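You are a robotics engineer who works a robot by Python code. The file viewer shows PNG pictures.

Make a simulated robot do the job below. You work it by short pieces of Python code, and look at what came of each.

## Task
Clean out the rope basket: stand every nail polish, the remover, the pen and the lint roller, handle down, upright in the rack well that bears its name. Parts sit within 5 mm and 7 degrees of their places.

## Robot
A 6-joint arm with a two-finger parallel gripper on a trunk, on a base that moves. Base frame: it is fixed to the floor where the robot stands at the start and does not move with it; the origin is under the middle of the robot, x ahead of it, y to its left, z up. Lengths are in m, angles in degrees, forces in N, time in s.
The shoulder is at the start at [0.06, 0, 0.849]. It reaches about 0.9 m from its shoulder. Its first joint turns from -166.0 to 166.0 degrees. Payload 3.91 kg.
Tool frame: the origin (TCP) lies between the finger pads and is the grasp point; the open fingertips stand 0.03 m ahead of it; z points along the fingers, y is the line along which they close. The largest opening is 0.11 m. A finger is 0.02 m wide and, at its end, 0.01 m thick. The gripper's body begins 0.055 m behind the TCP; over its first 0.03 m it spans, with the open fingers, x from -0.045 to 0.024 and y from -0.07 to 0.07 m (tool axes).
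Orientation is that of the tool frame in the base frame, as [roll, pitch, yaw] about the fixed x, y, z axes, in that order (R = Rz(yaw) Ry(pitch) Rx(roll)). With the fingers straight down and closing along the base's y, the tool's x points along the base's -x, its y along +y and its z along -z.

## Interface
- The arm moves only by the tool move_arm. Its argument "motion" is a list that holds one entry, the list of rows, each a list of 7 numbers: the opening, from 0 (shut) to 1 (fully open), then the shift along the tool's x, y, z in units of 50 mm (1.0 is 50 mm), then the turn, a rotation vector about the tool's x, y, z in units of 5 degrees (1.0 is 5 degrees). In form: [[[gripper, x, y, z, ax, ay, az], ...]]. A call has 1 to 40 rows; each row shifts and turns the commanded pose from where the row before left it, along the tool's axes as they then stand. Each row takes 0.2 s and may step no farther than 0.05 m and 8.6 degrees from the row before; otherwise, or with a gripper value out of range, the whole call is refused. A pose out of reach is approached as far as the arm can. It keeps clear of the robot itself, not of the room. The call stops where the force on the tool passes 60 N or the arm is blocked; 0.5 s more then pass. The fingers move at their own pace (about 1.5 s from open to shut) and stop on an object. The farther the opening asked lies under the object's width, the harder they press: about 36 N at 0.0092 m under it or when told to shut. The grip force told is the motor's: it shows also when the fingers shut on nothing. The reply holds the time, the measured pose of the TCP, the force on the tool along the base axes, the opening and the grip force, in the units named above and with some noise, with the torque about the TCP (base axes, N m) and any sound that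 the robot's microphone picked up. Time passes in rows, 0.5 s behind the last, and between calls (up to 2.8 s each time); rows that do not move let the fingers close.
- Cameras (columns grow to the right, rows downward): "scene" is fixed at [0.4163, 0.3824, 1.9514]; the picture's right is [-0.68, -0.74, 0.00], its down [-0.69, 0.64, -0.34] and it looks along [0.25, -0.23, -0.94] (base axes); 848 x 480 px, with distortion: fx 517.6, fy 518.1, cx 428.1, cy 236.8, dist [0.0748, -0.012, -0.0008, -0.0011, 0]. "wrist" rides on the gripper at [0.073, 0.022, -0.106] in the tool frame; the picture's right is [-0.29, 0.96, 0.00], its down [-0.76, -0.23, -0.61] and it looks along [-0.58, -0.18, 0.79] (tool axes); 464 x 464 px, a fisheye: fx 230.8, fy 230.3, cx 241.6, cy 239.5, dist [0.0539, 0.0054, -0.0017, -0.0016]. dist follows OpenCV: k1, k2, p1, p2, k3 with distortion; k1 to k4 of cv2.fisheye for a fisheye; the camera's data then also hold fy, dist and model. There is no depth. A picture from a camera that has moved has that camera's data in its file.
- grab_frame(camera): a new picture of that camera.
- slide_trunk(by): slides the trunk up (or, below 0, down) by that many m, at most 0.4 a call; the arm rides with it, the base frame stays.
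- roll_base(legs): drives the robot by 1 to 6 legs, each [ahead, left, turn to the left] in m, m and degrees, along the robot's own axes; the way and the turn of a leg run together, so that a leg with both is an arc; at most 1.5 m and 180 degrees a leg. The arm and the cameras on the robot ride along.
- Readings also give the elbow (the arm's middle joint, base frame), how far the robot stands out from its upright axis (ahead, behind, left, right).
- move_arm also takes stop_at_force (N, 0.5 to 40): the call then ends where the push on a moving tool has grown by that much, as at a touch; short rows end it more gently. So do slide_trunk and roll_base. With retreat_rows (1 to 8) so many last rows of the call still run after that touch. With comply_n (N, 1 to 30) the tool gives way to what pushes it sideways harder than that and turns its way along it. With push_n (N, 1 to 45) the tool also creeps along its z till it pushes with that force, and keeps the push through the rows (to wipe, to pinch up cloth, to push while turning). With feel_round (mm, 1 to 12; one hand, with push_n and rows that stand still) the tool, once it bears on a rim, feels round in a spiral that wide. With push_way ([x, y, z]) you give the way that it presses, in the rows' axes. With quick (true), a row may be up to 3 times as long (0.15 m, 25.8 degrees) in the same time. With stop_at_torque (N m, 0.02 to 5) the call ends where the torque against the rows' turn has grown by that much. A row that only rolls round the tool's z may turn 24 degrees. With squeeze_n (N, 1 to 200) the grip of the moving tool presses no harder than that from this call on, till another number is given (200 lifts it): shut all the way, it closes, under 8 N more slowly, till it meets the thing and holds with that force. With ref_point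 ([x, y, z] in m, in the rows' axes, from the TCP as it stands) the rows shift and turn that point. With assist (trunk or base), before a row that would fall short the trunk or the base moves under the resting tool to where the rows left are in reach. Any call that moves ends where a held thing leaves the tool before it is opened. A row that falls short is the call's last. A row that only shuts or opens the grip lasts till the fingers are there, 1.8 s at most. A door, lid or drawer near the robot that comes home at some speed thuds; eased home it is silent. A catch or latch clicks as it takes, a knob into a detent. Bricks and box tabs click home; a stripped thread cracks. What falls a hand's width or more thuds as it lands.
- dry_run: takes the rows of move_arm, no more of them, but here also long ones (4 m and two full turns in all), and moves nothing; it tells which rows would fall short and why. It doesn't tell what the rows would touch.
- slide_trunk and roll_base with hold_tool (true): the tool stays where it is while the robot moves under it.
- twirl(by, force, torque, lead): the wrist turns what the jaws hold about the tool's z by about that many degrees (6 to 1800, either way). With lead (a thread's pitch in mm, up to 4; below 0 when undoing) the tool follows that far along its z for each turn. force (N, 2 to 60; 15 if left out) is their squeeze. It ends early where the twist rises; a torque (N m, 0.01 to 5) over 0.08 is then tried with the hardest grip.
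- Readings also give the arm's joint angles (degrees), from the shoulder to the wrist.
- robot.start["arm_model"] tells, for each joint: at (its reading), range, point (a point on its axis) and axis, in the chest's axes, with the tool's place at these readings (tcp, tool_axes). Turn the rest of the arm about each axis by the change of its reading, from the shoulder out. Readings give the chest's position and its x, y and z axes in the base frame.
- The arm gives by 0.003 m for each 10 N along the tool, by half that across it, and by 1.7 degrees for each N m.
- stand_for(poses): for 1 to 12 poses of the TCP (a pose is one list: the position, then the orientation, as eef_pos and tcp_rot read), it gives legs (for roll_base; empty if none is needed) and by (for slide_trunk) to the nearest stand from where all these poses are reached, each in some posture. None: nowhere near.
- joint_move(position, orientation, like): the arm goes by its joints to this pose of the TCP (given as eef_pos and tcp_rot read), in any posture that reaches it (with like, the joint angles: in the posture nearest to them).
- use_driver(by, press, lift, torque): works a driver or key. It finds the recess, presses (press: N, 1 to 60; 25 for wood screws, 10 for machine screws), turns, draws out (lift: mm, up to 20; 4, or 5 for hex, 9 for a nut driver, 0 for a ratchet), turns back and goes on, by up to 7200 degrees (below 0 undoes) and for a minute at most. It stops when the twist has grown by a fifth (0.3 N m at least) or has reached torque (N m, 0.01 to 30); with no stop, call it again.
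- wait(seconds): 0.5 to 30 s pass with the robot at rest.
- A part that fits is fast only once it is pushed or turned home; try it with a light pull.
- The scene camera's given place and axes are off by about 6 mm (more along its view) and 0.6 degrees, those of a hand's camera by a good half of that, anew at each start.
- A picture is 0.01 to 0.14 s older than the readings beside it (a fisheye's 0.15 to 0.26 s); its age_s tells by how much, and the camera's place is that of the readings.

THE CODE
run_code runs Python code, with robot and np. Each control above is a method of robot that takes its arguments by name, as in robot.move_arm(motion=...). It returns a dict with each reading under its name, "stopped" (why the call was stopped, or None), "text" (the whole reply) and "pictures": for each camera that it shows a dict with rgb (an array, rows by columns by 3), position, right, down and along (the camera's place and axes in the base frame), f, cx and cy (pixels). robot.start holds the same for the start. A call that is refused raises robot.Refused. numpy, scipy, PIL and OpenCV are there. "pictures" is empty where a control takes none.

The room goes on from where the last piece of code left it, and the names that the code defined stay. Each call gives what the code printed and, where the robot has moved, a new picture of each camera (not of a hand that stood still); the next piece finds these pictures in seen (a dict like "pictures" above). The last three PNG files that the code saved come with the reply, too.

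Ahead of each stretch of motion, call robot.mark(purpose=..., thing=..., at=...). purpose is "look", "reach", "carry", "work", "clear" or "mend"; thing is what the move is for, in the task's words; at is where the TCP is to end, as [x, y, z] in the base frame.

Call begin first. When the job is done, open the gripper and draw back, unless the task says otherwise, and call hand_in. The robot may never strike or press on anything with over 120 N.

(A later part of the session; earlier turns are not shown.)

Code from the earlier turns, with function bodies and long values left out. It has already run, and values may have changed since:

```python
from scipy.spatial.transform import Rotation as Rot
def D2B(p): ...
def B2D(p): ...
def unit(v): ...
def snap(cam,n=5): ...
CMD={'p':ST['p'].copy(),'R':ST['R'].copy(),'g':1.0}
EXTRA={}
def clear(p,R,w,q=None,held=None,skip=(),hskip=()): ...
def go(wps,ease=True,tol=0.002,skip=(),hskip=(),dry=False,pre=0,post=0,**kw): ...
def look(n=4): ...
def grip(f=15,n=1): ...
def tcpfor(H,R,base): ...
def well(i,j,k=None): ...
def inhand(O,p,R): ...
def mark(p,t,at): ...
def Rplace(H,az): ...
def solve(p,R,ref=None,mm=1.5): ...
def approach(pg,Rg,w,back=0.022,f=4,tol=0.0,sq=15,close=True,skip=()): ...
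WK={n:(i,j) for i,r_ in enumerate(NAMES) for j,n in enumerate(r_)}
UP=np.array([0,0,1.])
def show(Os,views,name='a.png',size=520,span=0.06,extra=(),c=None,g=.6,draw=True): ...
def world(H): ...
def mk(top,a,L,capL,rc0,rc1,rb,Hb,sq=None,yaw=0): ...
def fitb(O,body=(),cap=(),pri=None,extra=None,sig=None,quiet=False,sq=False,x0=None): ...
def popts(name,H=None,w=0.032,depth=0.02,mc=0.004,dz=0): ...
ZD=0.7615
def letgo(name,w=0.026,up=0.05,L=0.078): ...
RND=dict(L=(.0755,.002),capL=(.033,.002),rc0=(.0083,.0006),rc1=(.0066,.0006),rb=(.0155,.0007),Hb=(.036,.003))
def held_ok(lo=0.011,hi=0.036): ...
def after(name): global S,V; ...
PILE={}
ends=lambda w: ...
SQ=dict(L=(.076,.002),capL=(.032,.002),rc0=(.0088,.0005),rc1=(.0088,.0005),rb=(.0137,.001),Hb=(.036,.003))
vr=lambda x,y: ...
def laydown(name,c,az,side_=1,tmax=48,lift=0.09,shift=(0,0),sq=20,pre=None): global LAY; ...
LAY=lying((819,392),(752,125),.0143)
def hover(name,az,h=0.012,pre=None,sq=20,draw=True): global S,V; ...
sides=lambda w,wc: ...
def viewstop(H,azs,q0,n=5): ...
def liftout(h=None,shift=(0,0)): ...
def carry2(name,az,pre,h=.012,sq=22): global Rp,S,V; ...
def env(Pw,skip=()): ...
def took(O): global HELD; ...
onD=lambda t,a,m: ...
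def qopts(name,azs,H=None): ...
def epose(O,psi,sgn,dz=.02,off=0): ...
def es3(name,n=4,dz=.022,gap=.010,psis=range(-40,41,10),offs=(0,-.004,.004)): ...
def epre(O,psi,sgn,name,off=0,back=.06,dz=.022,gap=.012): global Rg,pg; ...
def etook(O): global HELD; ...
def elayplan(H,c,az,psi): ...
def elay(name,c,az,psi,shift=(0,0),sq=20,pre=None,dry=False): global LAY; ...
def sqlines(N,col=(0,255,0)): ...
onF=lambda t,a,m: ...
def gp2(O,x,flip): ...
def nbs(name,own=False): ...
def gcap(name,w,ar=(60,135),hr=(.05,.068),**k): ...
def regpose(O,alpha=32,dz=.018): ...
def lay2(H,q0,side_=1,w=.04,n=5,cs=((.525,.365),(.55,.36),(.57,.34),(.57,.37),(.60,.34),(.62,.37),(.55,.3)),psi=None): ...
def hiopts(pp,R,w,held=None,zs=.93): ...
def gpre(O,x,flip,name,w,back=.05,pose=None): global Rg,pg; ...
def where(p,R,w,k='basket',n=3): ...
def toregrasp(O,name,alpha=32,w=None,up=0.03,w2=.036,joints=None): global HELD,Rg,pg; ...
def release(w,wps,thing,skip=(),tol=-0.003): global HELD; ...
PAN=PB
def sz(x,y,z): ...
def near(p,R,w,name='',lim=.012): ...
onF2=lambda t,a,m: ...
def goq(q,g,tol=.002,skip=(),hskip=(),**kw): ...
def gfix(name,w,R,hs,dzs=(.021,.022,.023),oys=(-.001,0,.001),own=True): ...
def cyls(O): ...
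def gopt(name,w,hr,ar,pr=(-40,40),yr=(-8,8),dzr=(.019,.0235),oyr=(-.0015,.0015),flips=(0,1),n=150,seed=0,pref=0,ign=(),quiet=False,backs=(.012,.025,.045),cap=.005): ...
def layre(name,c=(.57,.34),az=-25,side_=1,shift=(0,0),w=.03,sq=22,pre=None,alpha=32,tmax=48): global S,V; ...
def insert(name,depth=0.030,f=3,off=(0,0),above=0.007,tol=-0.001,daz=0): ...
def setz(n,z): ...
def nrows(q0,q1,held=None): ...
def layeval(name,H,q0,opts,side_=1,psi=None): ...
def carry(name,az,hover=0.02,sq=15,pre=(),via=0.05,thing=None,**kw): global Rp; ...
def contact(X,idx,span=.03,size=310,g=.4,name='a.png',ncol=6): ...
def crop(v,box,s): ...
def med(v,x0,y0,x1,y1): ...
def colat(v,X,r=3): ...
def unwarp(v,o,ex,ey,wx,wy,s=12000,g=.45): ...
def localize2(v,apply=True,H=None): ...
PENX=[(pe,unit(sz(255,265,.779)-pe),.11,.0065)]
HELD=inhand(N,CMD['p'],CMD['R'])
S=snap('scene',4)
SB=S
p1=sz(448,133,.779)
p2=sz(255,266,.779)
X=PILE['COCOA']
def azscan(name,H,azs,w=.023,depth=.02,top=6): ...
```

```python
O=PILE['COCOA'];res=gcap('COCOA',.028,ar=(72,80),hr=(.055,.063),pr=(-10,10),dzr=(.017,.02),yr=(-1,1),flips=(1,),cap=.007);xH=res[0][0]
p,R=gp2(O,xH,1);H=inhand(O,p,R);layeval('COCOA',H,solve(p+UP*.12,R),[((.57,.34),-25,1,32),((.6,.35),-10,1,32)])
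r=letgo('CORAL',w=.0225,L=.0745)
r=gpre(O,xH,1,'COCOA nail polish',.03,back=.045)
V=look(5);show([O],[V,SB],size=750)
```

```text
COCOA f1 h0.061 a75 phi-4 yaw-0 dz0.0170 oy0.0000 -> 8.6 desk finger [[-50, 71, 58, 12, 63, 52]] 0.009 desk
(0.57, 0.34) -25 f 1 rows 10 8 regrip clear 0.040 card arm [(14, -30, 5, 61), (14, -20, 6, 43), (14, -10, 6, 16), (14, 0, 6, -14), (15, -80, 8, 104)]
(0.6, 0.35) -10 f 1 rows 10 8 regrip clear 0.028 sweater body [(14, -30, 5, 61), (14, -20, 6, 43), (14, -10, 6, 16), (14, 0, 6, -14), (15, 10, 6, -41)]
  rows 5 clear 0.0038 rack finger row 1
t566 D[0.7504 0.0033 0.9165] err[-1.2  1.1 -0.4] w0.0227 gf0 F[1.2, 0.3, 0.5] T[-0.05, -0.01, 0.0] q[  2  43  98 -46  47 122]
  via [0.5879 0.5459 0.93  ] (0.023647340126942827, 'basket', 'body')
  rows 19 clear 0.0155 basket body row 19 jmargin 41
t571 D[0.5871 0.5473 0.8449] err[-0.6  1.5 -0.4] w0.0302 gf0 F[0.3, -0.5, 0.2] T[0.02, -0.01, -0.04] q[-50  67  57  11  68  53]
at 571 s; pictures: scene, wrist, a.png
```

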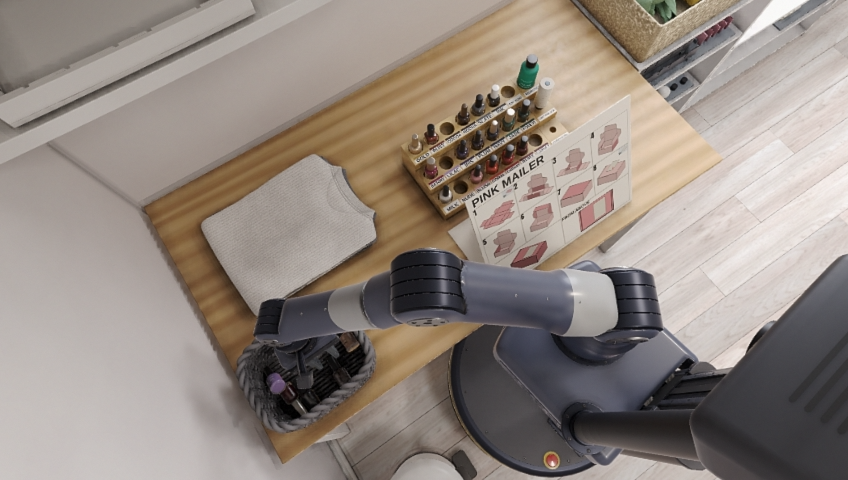

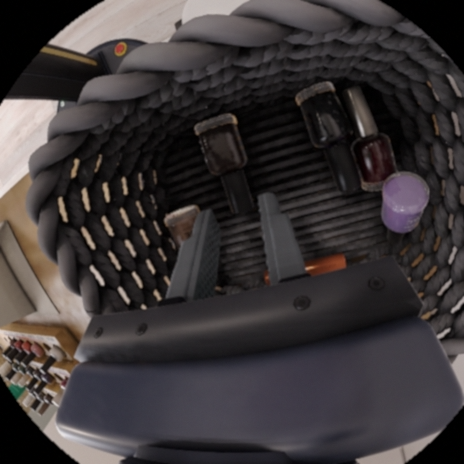

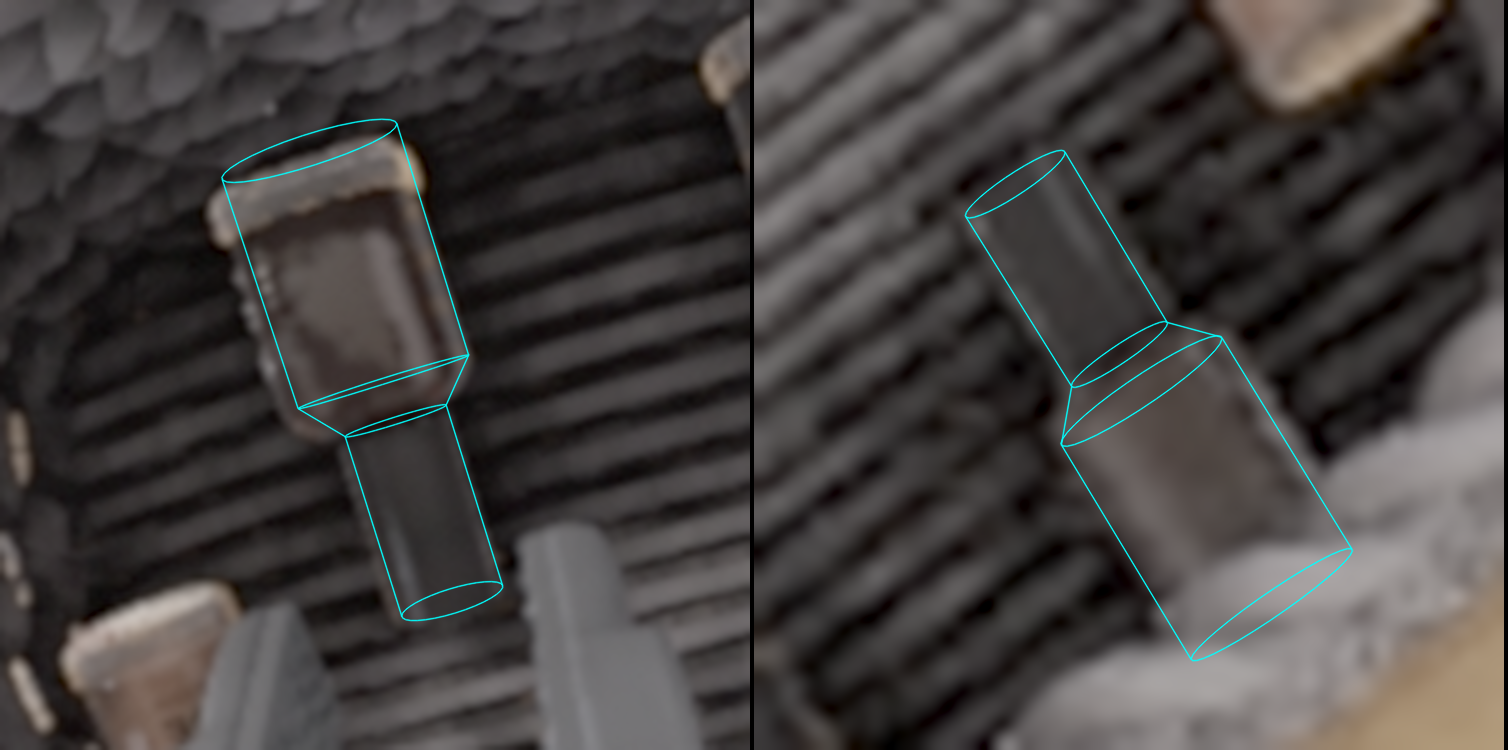

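```python
VK=V
O=fitb(O,body=[(208,205),(240,310),(275,415),(418,150),(445,260),(470,360),(290,160),(360,138),(1075,470),(1130,570),(1250,370),(1310,470)],cap=[(348,470),(385,590),(458,420),(497,560),(450,620),(420,624),(970,225),(1030,330),(1075,165),(1140,270),(1010,172)],pri=SQ,sq=True,x0=UP,extra=onF,sig=(.004,.1))
PILE['COCOA']=O
pg,Rg=gp2(O,[.058,75,-4,0,.018,0],1);near(pg,Rg,.03,'COCOA');show([O],[V,SB],size=600,extra=sqlines(O))
```

```text
top [0.5861 0.5413 0.7857] base [0.5135 0.5406 0.7849] +- [0.5 0.4 1.7] az/el [0. 1.] {'L': np.float64(72.6), 'capL': np.float64(32.0), 'rc0': np.float64(9.1), 'rc1': np.float64(9.0), 'rb': np.float64(14.3), 'Hb': np.float64(35.7)} res [-0.3  0.5  0.5  0.5 -1.6 -0.1  0.2 -0.6 -0.4  0.5  0.1 -0.2  0.   0.8  0.9  0.3  0.3 -0.2 -0.2  0.4 -0.5 -0.6 -0.7]
   desk 0.0096 finger [-0.005  0.02   0.025  0.005] [0.5745 0.5606 0.7761]
at 571 s; pictures: a.png
```

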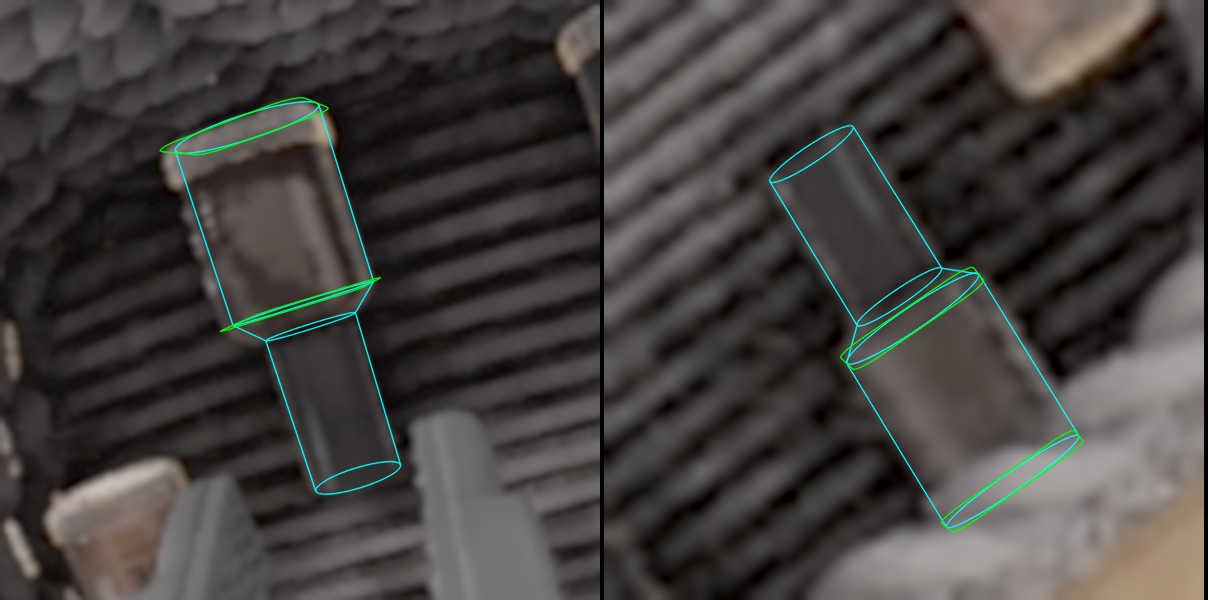

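```python
pg,Rg=gp2(O,[.057,75,-4,0,.021,0],1);mark('reach','COCOA nail polish',pg)
r=approach(pg,Rg,.03,sq=25);print(took(O));V=look(4);show([world(HELD)],[V],size=600)
```

```text
rows 9 clear 0.0125 desk finger row 9 jmargin 48
t573 D[0.5763 0.5435 0.8054] err[ 0.7  0.8 -0.4] w0.0302 gf0 F[-0.4, 0.1, 0.1] T[-0.02, 0.01, 0.02] q[-50  70  59  11  62  52]
  left to go -0.0001
t574 D[0.5758 0.5435 0.8058] err[-0.1  0.6  0.1] w0.0171 gf21 F[0.6, 1.1, 0.2] T[0.01, -0.01, 0.0] q[-50  70  60  11  62  52] mean force: [0.36, -0.09, -0.08]
True
at 574 s; pictures: scene, wrist, a.png
```

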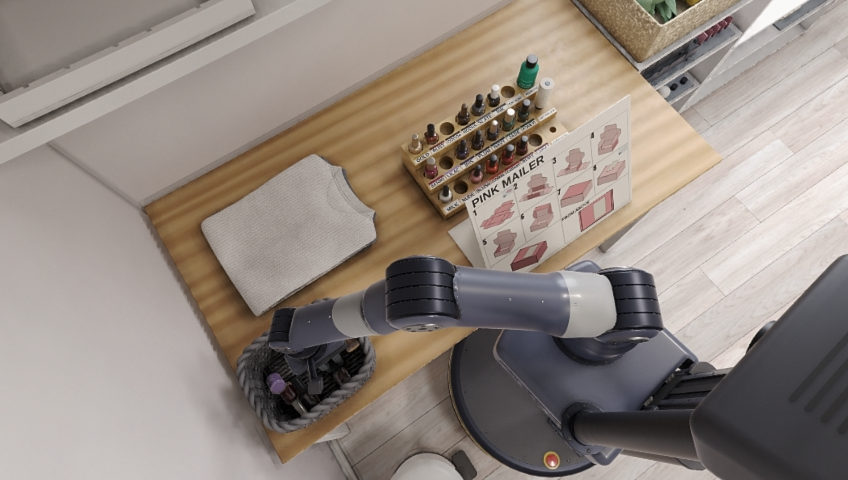

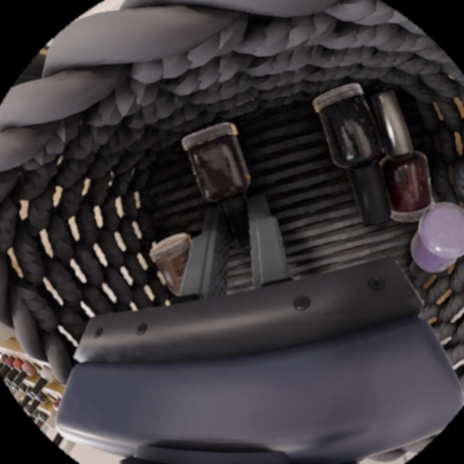

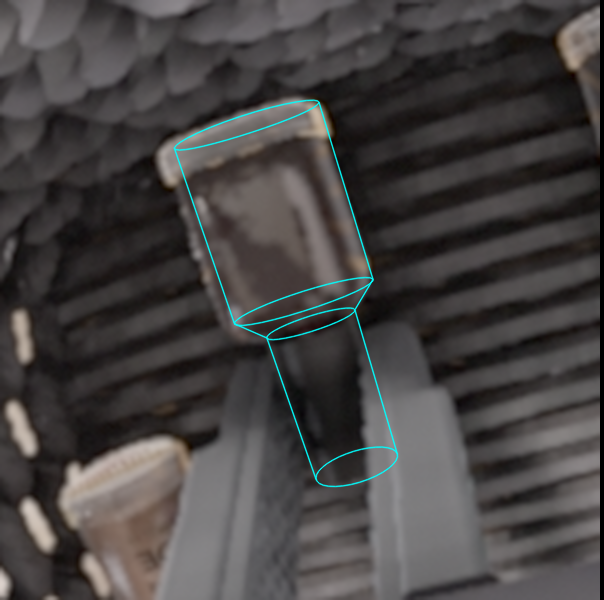

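```python
VK2=V
def laypiv(name,c=(.57,.34),az=-25,shift=(0,0),w=.034,sq=25,pre=None,alpha=32):
    global V,S,pg,Rg,HELD
    r=laydown(name,c,az,side_=1,lift=None,shift=shift,sq=sq,pre=pre)
    if not held_ok(.008,.04) or abs(CMD['p'][2]-ZD)>.06: print('STOPPED EARLY');return r
    pg,Rg=regpose(LAY,alpha);p0,R0=CMD['p'].copy(),CMD['R'].copy();g0=p0+R0[:,2]*.02;g1=pg+Rg[:,2]*.02-Rg[:,2]*.012+UP*.005
    Rm=Rot.from_matrix([R0,Rg]).mean().as_matrix()
    wl=[dict(p=(g0+g1)/2+UP*.003-Rm[:,2]*.02,R=Rm,v=.02,wv=7,b=2),dict(p=g1-Rg[:,2]*.02,R=Rg,v=.02,wv=7)]
    EXTRA['lying']=cyls(LAY)
    try: r=release(w,wl,name)
    finally: EXTRA.clear()
    V=look(5);S=snap('scene',6);show([LAY],[V,S],size=700,span=.06);return r
PILE.pop('COCOA')
r=laypiv('COCOA nail polish',shift=(.022,.004))
```

```text
rows 16 clear 0.0175 basket held row 5 jmargin 41
t578 D[0.5789 0.3385 0.8144] err[1.1 2.1 0.4] w0.0171 gf21 F[-0.1, 0.9, -0.1] T[0.03, 0.03, 0.0] q[-31  54 102  24  34  43]
  rows 7 clear 0.0000 desk finger row 7 jmargin 51
t580 D[0.5781 0.3362 0.796 ] err[ -0.4  -0.7 -18.1] w0.0171 gf21 F[1.2, 0.6, -0.8] T[-0.04, 0.0, -0.01] q[-31  56 101  26  32  41] STOP: stopped in row 7: the force on the tool changed by as much as was asked; the commanded pose now lies on the row's line, as far along as the tool got
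  above plan by 0.0000
  rows 9 clear 0.0041 desk finger row 1
t583 D[0.5951 0.3273 0.7997] err[ 0.9 -1.7  0.5] w0.0340 gf0 F[-0.5, 0.1, -0.4] T[0.01, 0.0, 0.0] q[-15  73  80  41  77  20]
at 583 s; pictures: scene, wrist, a.png
```

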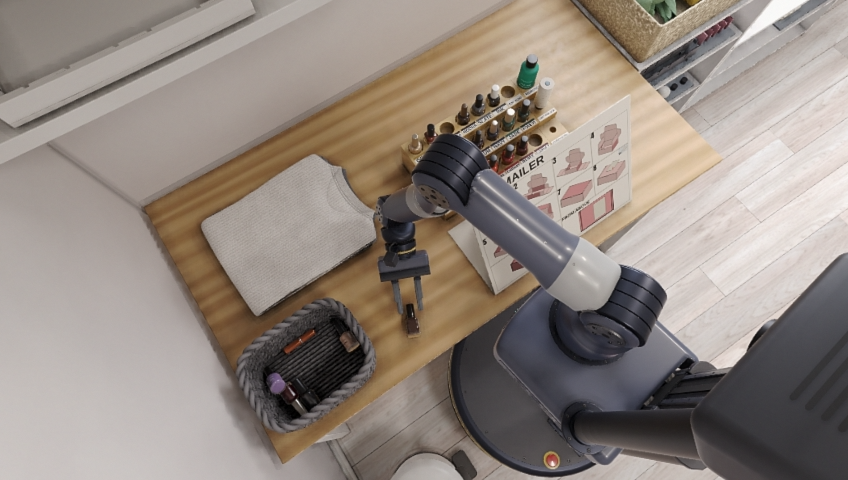

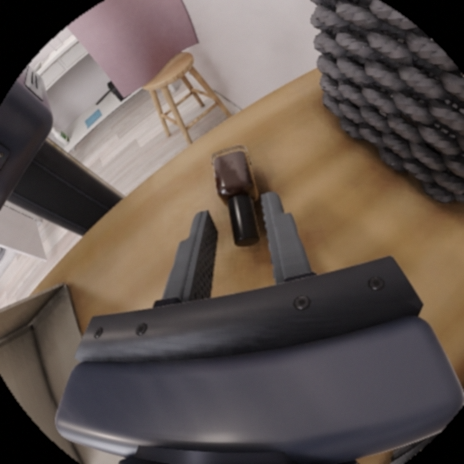

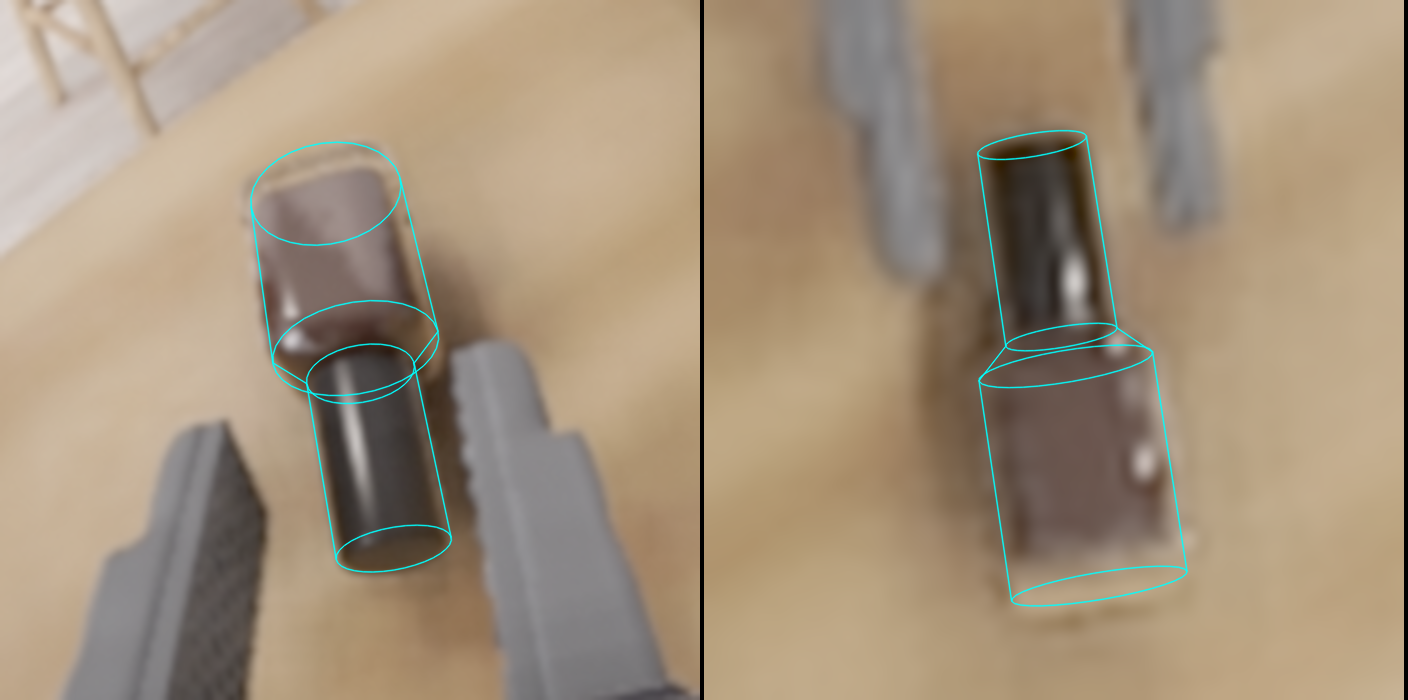

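```python
def regrip2(O,alpha=32,sq=20):
    global HELD,pg,Rg
    pg,Rg=regpose(O,alpha);r=go([dict(p=pg,R=Rg,v=.007)],tol=0.0005,stop_at_force=4)
    r=grip(sq);HELD=inhand(O,CMD['p'],CMD['R']);HELD['b'][1]=0;HELD['a'][1]=0;HELD['a']=unit(HELD['a']);return r
O=mk(LAY['b']+LAY['a']*LAY['prof'][-1][0],LAY['a'],.074,.032,.0088,.0088,.0148,.037)
mark('reach','COCOA nail polish',regpose(O)[0]);r=regrip2(O);print(held_ok());popts('COCOA',w=.026);print(azscan('COCOA',HELD,range(-180,180,5),w=.026,top=14))
```

```text
rows 4 clear 0.0038 desk finger row 4 jmargin 38
t584 D[0.5843 0.3326 0.7875] err[-0.5 -0.5 -0.3] w0.0340 gf0 F[-0.1, 0.0, 0.0] T[-0.02, 0.0, -0.01] q[-16  75  80  42  76  19]
t585 D[0.5849 0.3331 0.7888] err[0.3 0.1 1.1] w0.0172 gf18 F[0.8, -0.4, 1.7] T[0.03, 0.11, -0.02] q[-16  75  80  42  76  19] mean force: [-0.1, 0.18, 0.98]
True
COCOA -160:5(RUST-finger)/v30 -110:5(RUST-finger)/v-0 -100:8(RUST-finger)/v-3 -90:13/v-8 -80:8(RUST-finger)/v-12 -70:4(RUST-finger)/v-15 -20:5(RUST-finger)/v-8 -10:5(RUST-finger)/v-7 0:5(MOCHA-finger)/v-1 10:5(MOCHA-finger)/v-3 20:5(MOCHA-finger)/v7 70:4(MOCHA-finger)/v38 80:8(MOCHA-finger)/v46 90:12/v54 100:8(MOCHA-finger)/v61 110:4(MOCHA-finger)/v67
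[(12.5, -90, 'RUST', 'finger', 64, 116), (12.4, 90, 'MOCHA', 'finger', 70, -121), (10.3, -95, 'RUST', 'finger', 67, 118), (10.2, -85, 'RUST', 'finger', 60, 113), (10.1, 85, 'MOCHA', 'finger', 67, -118), (9.9, 95, 'MOCHA', 'finger', 74, -123), (8.1, -100, 'RUST', 'finger', 71, 121), (8.0, -80, 'RUST', 'finger', 57, 111), (7.9, 80, 'MOCHA', 'finger', 63, -115), (7.7, 100, 'MOCHA', 'finger', 77, -126), (6.1, -105, 'RUST', 'finger', 74, 124), (6.0, -75, 'RUST', 'finger', 53, 108), (5.8, 75, 'MOCHA', 'finger', 60, -113), (5.7, 105, 'MOCHA', 'finger', 80, -129)]
at 585 s; pictures: scene, wrist
```

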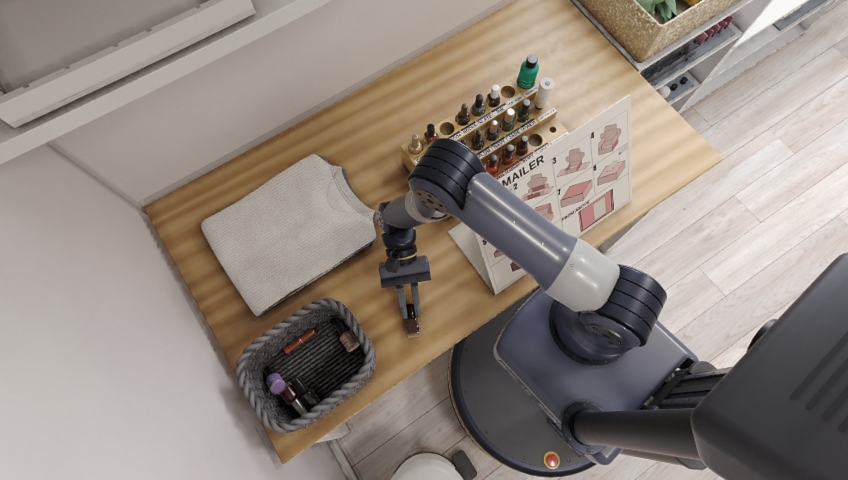

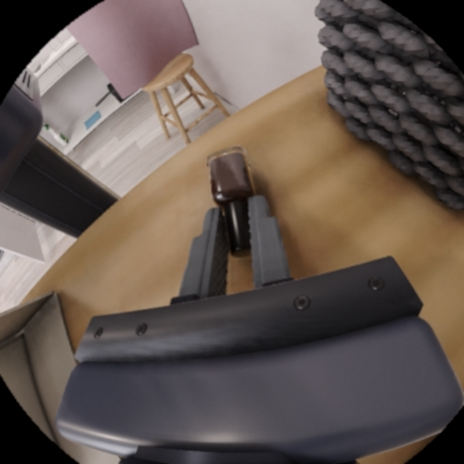

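```python
r=hover('COCOA',-90)
```

```text
transit short by -0.0018222665016393684
  rows 21 clear 0.0120 rack held row 21 jmargin 29
t590 D[0.8799 0.0336 0.9295] err[-1.9 -1.5 -0.4] w0.0169 gf21 F[0.8, -0.3, -0.3] T[0.01, 0.01, -0.01] q[  1  58  65 -34  67 114]
  localize: only 0 wells
at 590 s; pictures: scene, wrist, a.png
```

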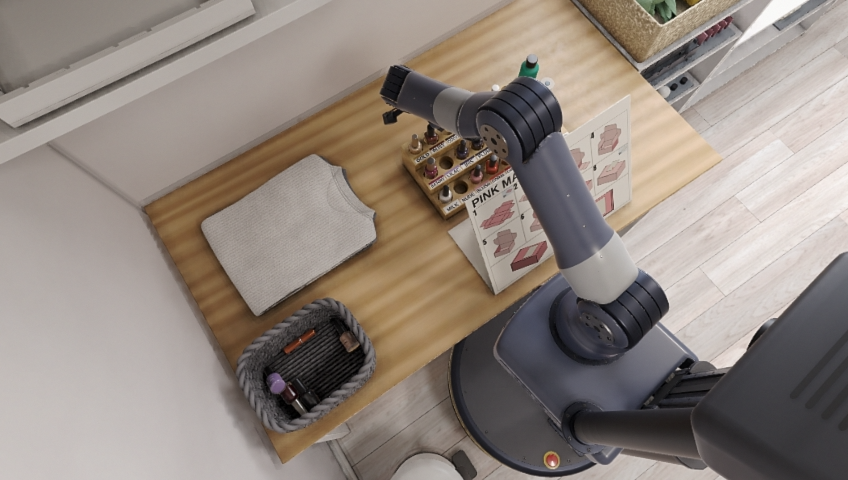

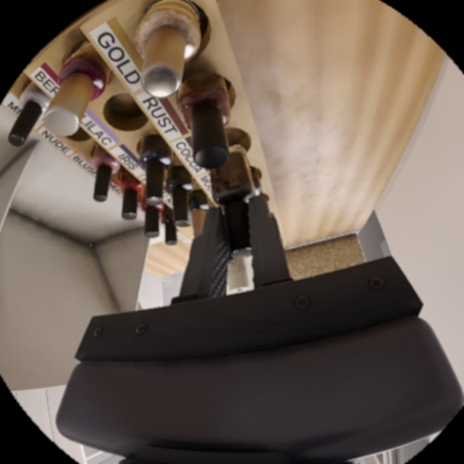

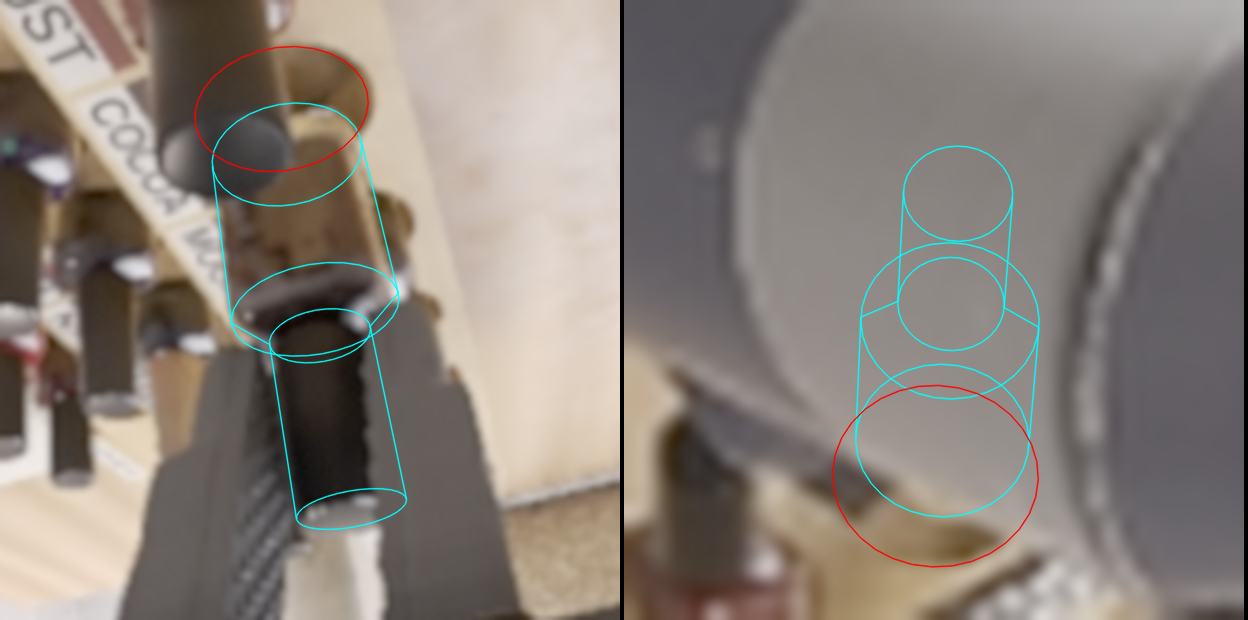

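```python
d=insert('COCOA',tol=-.004,depth=.027);after('COCOA');SB=S;PB=[PAN[0]]
```

```text
rows 10 clear 0.0068 RUST finger row 10 jmargin 48
t592 D[0.8797 0.0355 0.8977] err[ -1.1   0.9 -32. ] w0.0169 gf21 F[0.2, -0.8, 0.0] T[0.01, -0.01, 0.01] q[  0  61  65 -36  64 117] STOP: stopped in row 10: the force on the tool changed by as much as was asked; the commanded pose now lies on the row's line, as far along as the tool got
  base rel. well [-0.0015  0.     -0.0202]
at 593 s; pictures: scene, wrist, a.png
```

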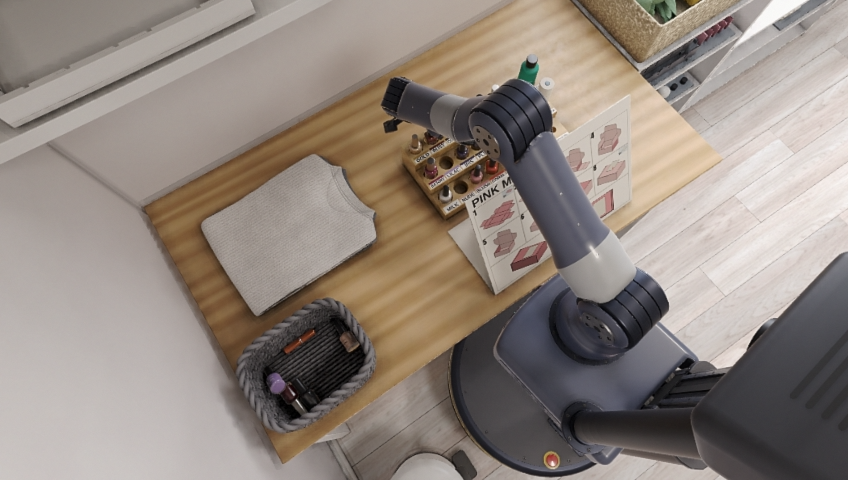

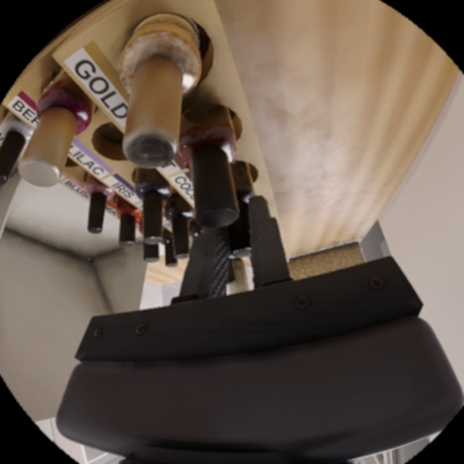

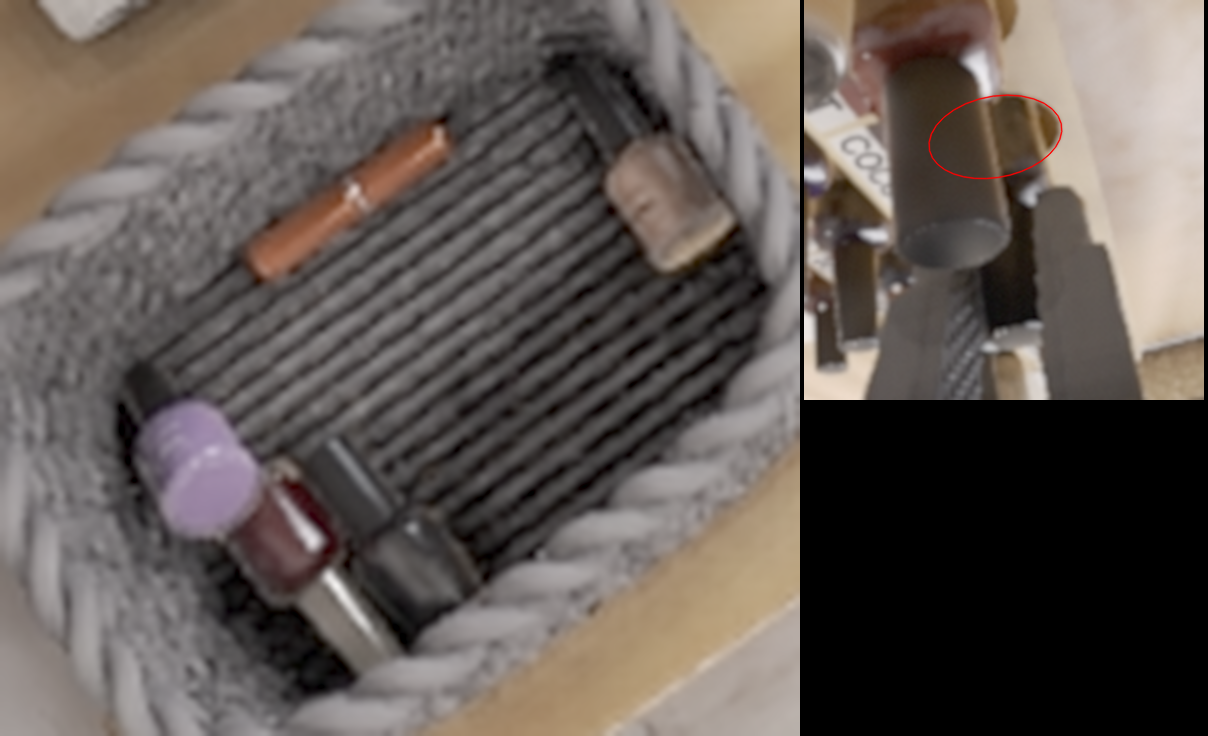

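```python
show([PILE['TOP COAT'],PILE['GARNET'],PILE['LILAC']],[VK2,SB],size=900,span=.08)
```

```text
at 593 s; pictures: a.png
```

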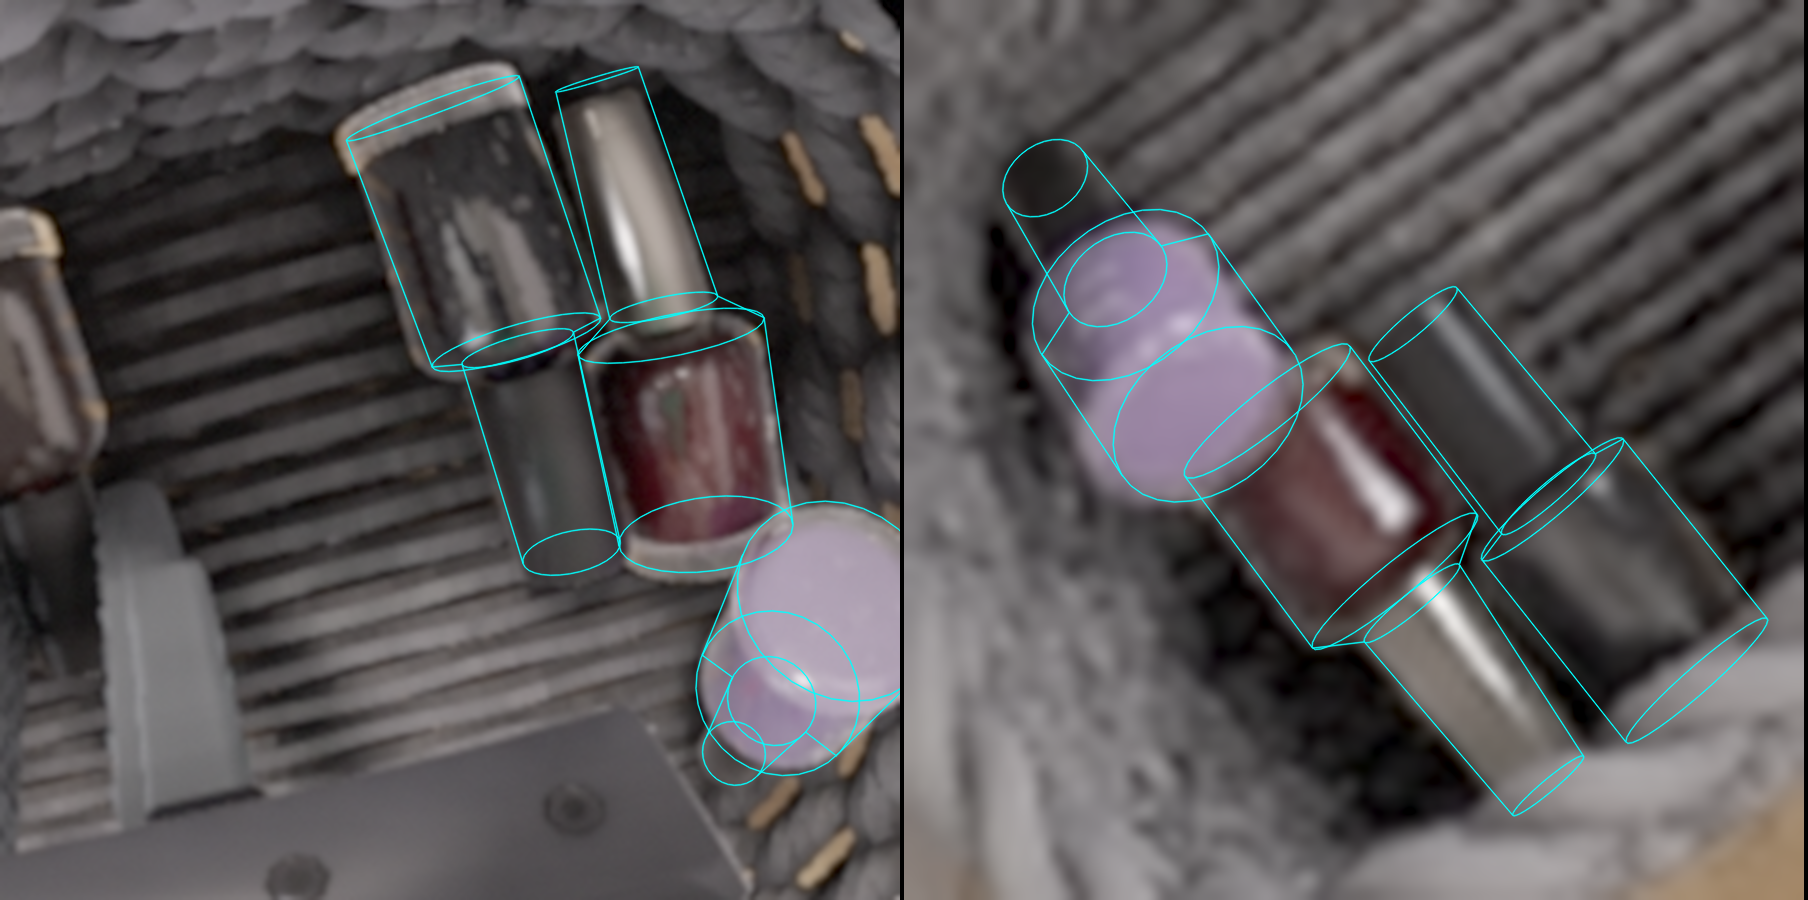

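```python
show([PILE['LILAC']],[VK,VK2,SB],size=600,span=.055,draw=False)
```

```text
at 593 s; pictures: a.png
```

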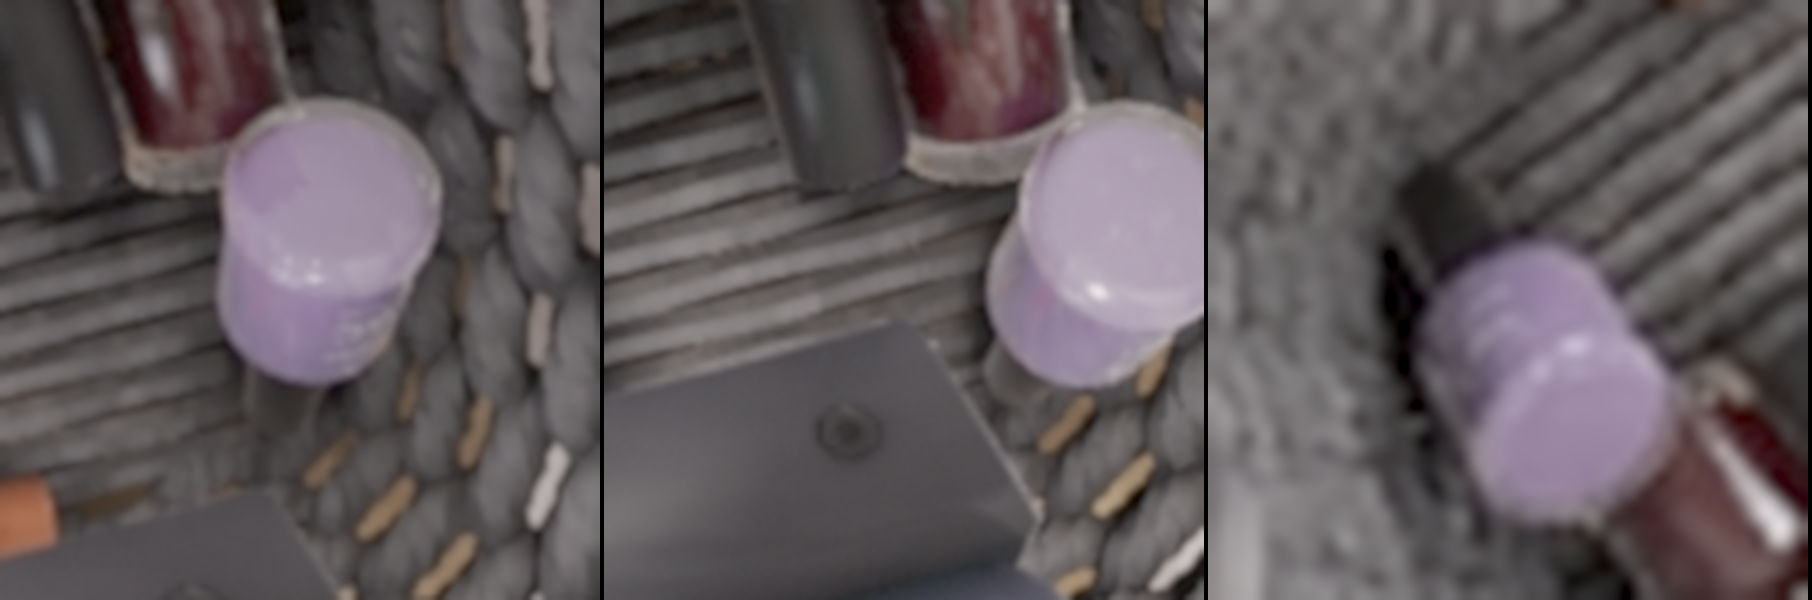

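```python
X=fitb(PILE['LILAC'],body=[(222,195),(250,122),(320,98),(395,118),(440,190),(425,255),(218,285),(245,355),(310,383),(375,355),(1015,205),(1050,125),(1120,102),(985,290),(1010,355),(1080,386),(1140,368),(1420,335),(1460,265),(1530,238),(1605,280),(1670,400),(1640,480),(1555,523),(1490,495),(1445,410)],cap=[(245,400),(315,415),(280,440),(985,380),(1020,412),(1398,195),(1430,160),(1480,195)],pri=RND,sig=(.006,.2))
PILE['LILAC']=X;show([X],[VK,VK2,SB],size=600,span=.055)
gopt('LILAC',.038,(.002,.026),(70,175),pr=(-80,80),dzr=(.016,.026),n=300);
gopt('LILAC',.038,(.002,.026),(70,175),pr=(-80,80),dzr=(.016,.026),n=300,ign=('TOP COAT',),seed=1);
gopt('TOP COAT',.038,(.012,.032),(60,120),pr=(-45,45),dzr=(.018,.025),flips=(1,));
```

```text
top [0.6457 0.6658 0.7757] base [0.5868 0.6561 0.8193] +- [0.5 0.6 0.9] az/el [  9. -36.] {'L': np.float64(73.9), 'capL': np.float64(33.1), 'rc0': np.float64(8.2), 'rc1': np.float64(6.6), 'rb': np.float64(15.2), 'Hb': np.float64(34.8)} res [ 2.3  1.  -0.4 -0.3 -0.4  0.1  0.8  0.5  0.2 -1.5 -1.3  0.1 -0.5 -0.9 -0.4 -0.7  1.1  0.   0.8  0.1 -0.5 -0.9  0.1  0.8  0.7  0.1  1.1 -0.   0.4
 -0.   0.6 -0.6 -0.8 -2. ]
LILAC f0 h0.002 a128 phi48 yaw-2 dz0.0260 oy0.0015 -> -0.4 basket finger [[-53, 64, 76, 72, 13, -167]] -0.000 basket
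LILAC f1 h0.002 a118 phi50 yaw-6 dz0.0260 oy-0.0015 -> 0.8 basket finger [[-49, 66, 74, 80, 26, -2]] 0.001 basket
LILAC f0 h0.002 a126 phi48 yaw8 dz0.0260 oy0.0015 -> 0.4 basket finger [[-52, 64, 75, 73, 16, -159]] 0.000 basket
LILAC f1 h0.002 a114 phi49 yaw2 dz0.0260 oy-0.0015 -> 0.8 basket finger [[-48, 67, 72, 77, 30, 8]] 0.001 basket
TOP COAT f1 h0.020 a75 phi38 yaw-4 dz0.0250 oy0.0014 -> 3.8 n_GARNET finger [[-48, 69, 73, 68, 40, -17]] 0.004 n_GARNET
at 593 s; pictures: a.png
```

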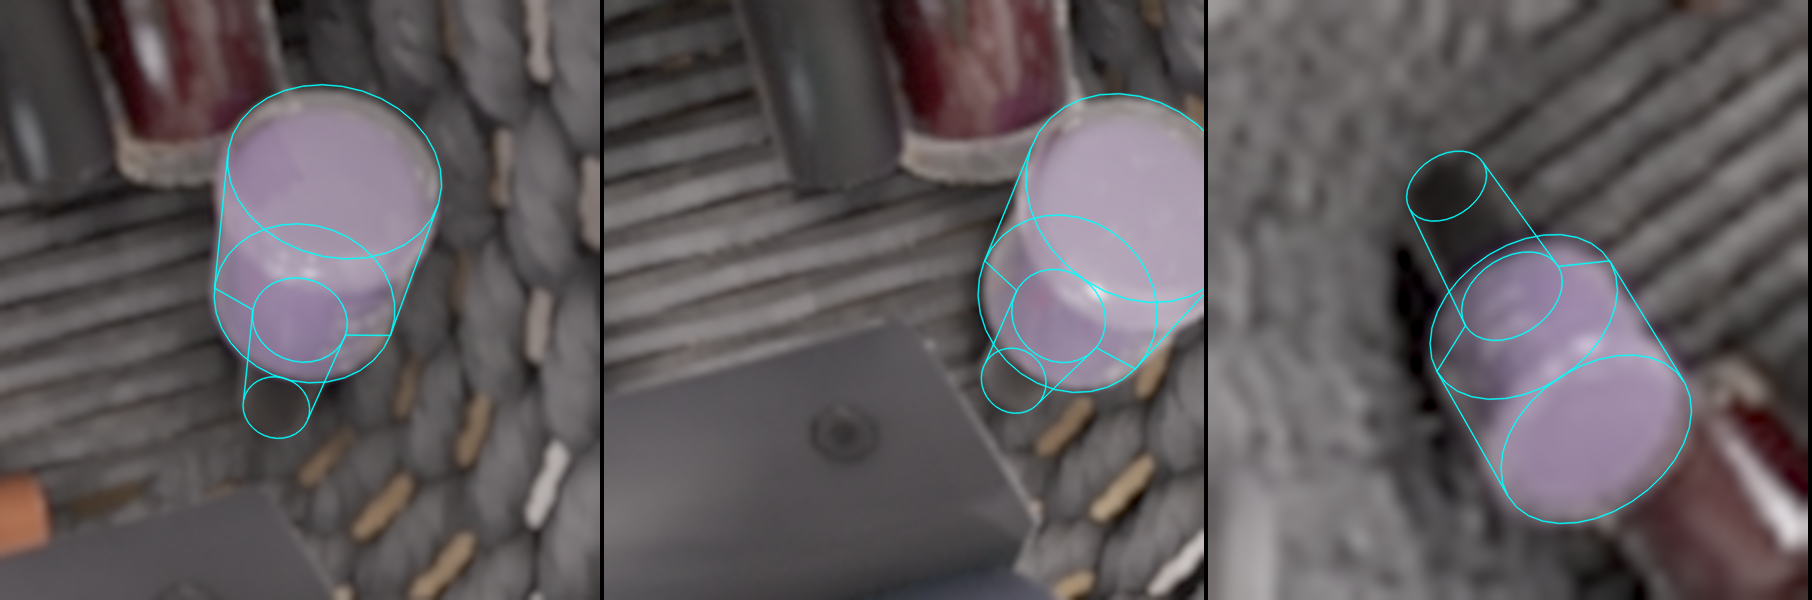

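```python
O=PILE['LILAC']
for hr,dzr in (((.004,.006),(.023,.025)),((.002,.004),(.023,.025)),((.006,.01),(.024,.026))):
    res=gopt('LILAC',.036,hr,(80,175),pr=(20,80),dzr=dzr,yr=(-5,5),oyr=(-.001,.001),n=250,flips=(1,));x=res[0][0];p,R=gp2(O,x,1);print(np.round(B2D(R[:,2]+D2B([0,0,0])),2));near(p,R,.036,'LILAC',lim=.008)
```

```text
LILAC f1 h0.004 a110 phi46 yaw0 dz0.0250 oy-0.0010 -> -0.3 n_GARNET finger [[-46, 69, 67, 69, 36, 12]] -0.000 n_GARNET
[-0.21  0.65 -0.73]
   basket -0.0003 finger [0.005 0.023 0.025 0.005] [0.5922 0.6738 0.8315]
   n_GARNET -0.0003 finger [-0.005 -0.023  0.025  0.005] [0.5873 0.6381 0.8012]
   n_TOP COAT 0.0060 finger [-0.005 -0.023  0.025  0.005] [0.5873 0.6381 0.8012]
LILAC f1 h0.002 a112 phi48 yaw-0 dz0.0250 oy-0.0010 -> 0.2 n_GARNET finger [[-47, 68, 70, 73, 33, 9]] 0.000 n_GARNET
[-0.17  0.66 -0.73]
   basket 0.0002 finger [0.005 0.023 0.025 0.005] [0.5906 0.6733 0.8329]
   n_GARNET 0.0002 finger [-0.005 -0.023  0.025  0.005] [0.5855 0.6381 0.8021]
   n_TOP COAT 0.0066 finger [-0.005 -0.023  0.025  0.005] [0.5855 0.6381 0.8021]
LILAC f1 h0.006 a114 phi47 yaw-1 dz0.0260 oy-0.0010 -> -0.0 basket finger [[-48, 67, 70, 70, 31, 12]] -0.000 basket
[-0.14  0.65 -0.75]
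   basket -0.0000 finger [0.005 0.023 0.025 0.005] [0.5936 0.6735 0.831 ]
   n_GARNET -0.0000 finger [-0.005 -0.023  0.025  0.005] [0.5892 0.6376 0.8009]
   n_TOP COAT 0.0059 finger [-0.005 -0.023  0.025  0.005] [0.5892 0.6376 0.8009]
at 593 s; pictures: none, as the robot has not moved
```

```python
xH=[.004,112,47,0,.025,-.001]
r=letgo('COCOA',w=.028,L=.074)
r=gpre(O,xH,1,'LILAC nail polish',.037,back=.04)
V=look(5);S=snap('scene',5);show([O,PILE['GARNET']],[V,SB],size=800,c=O['b'],span=.05)
```

```text
rows 5 clear 0.0123 RUST finger row 1
t594 D[0.8808 0.0472 0.9677] err[ 1.  -1.7 -1.2] w0.0281 gf0 F[0.2, -0.2, 0.7] T[0.04, 0.05, 0.01] q[ -1  54  64 -34  71 113]
  via [0.6013 0.6132 0.93  ] (0.016471545197433764, 'basket', 'body')
  rows 20 clear 0.0102 basket body row 20 jmargin 44
t599 D[0.6024 0.6138 0.8633] err[ 1.1  0.5 -0.6] w0.0363 gf0 F[0.8, 0.6, -0.2] T[0.03, 0.02, 0.03] q[-44  63  74  71  35   9]
at 599 s; pictures: scene, wrist, a.png
```

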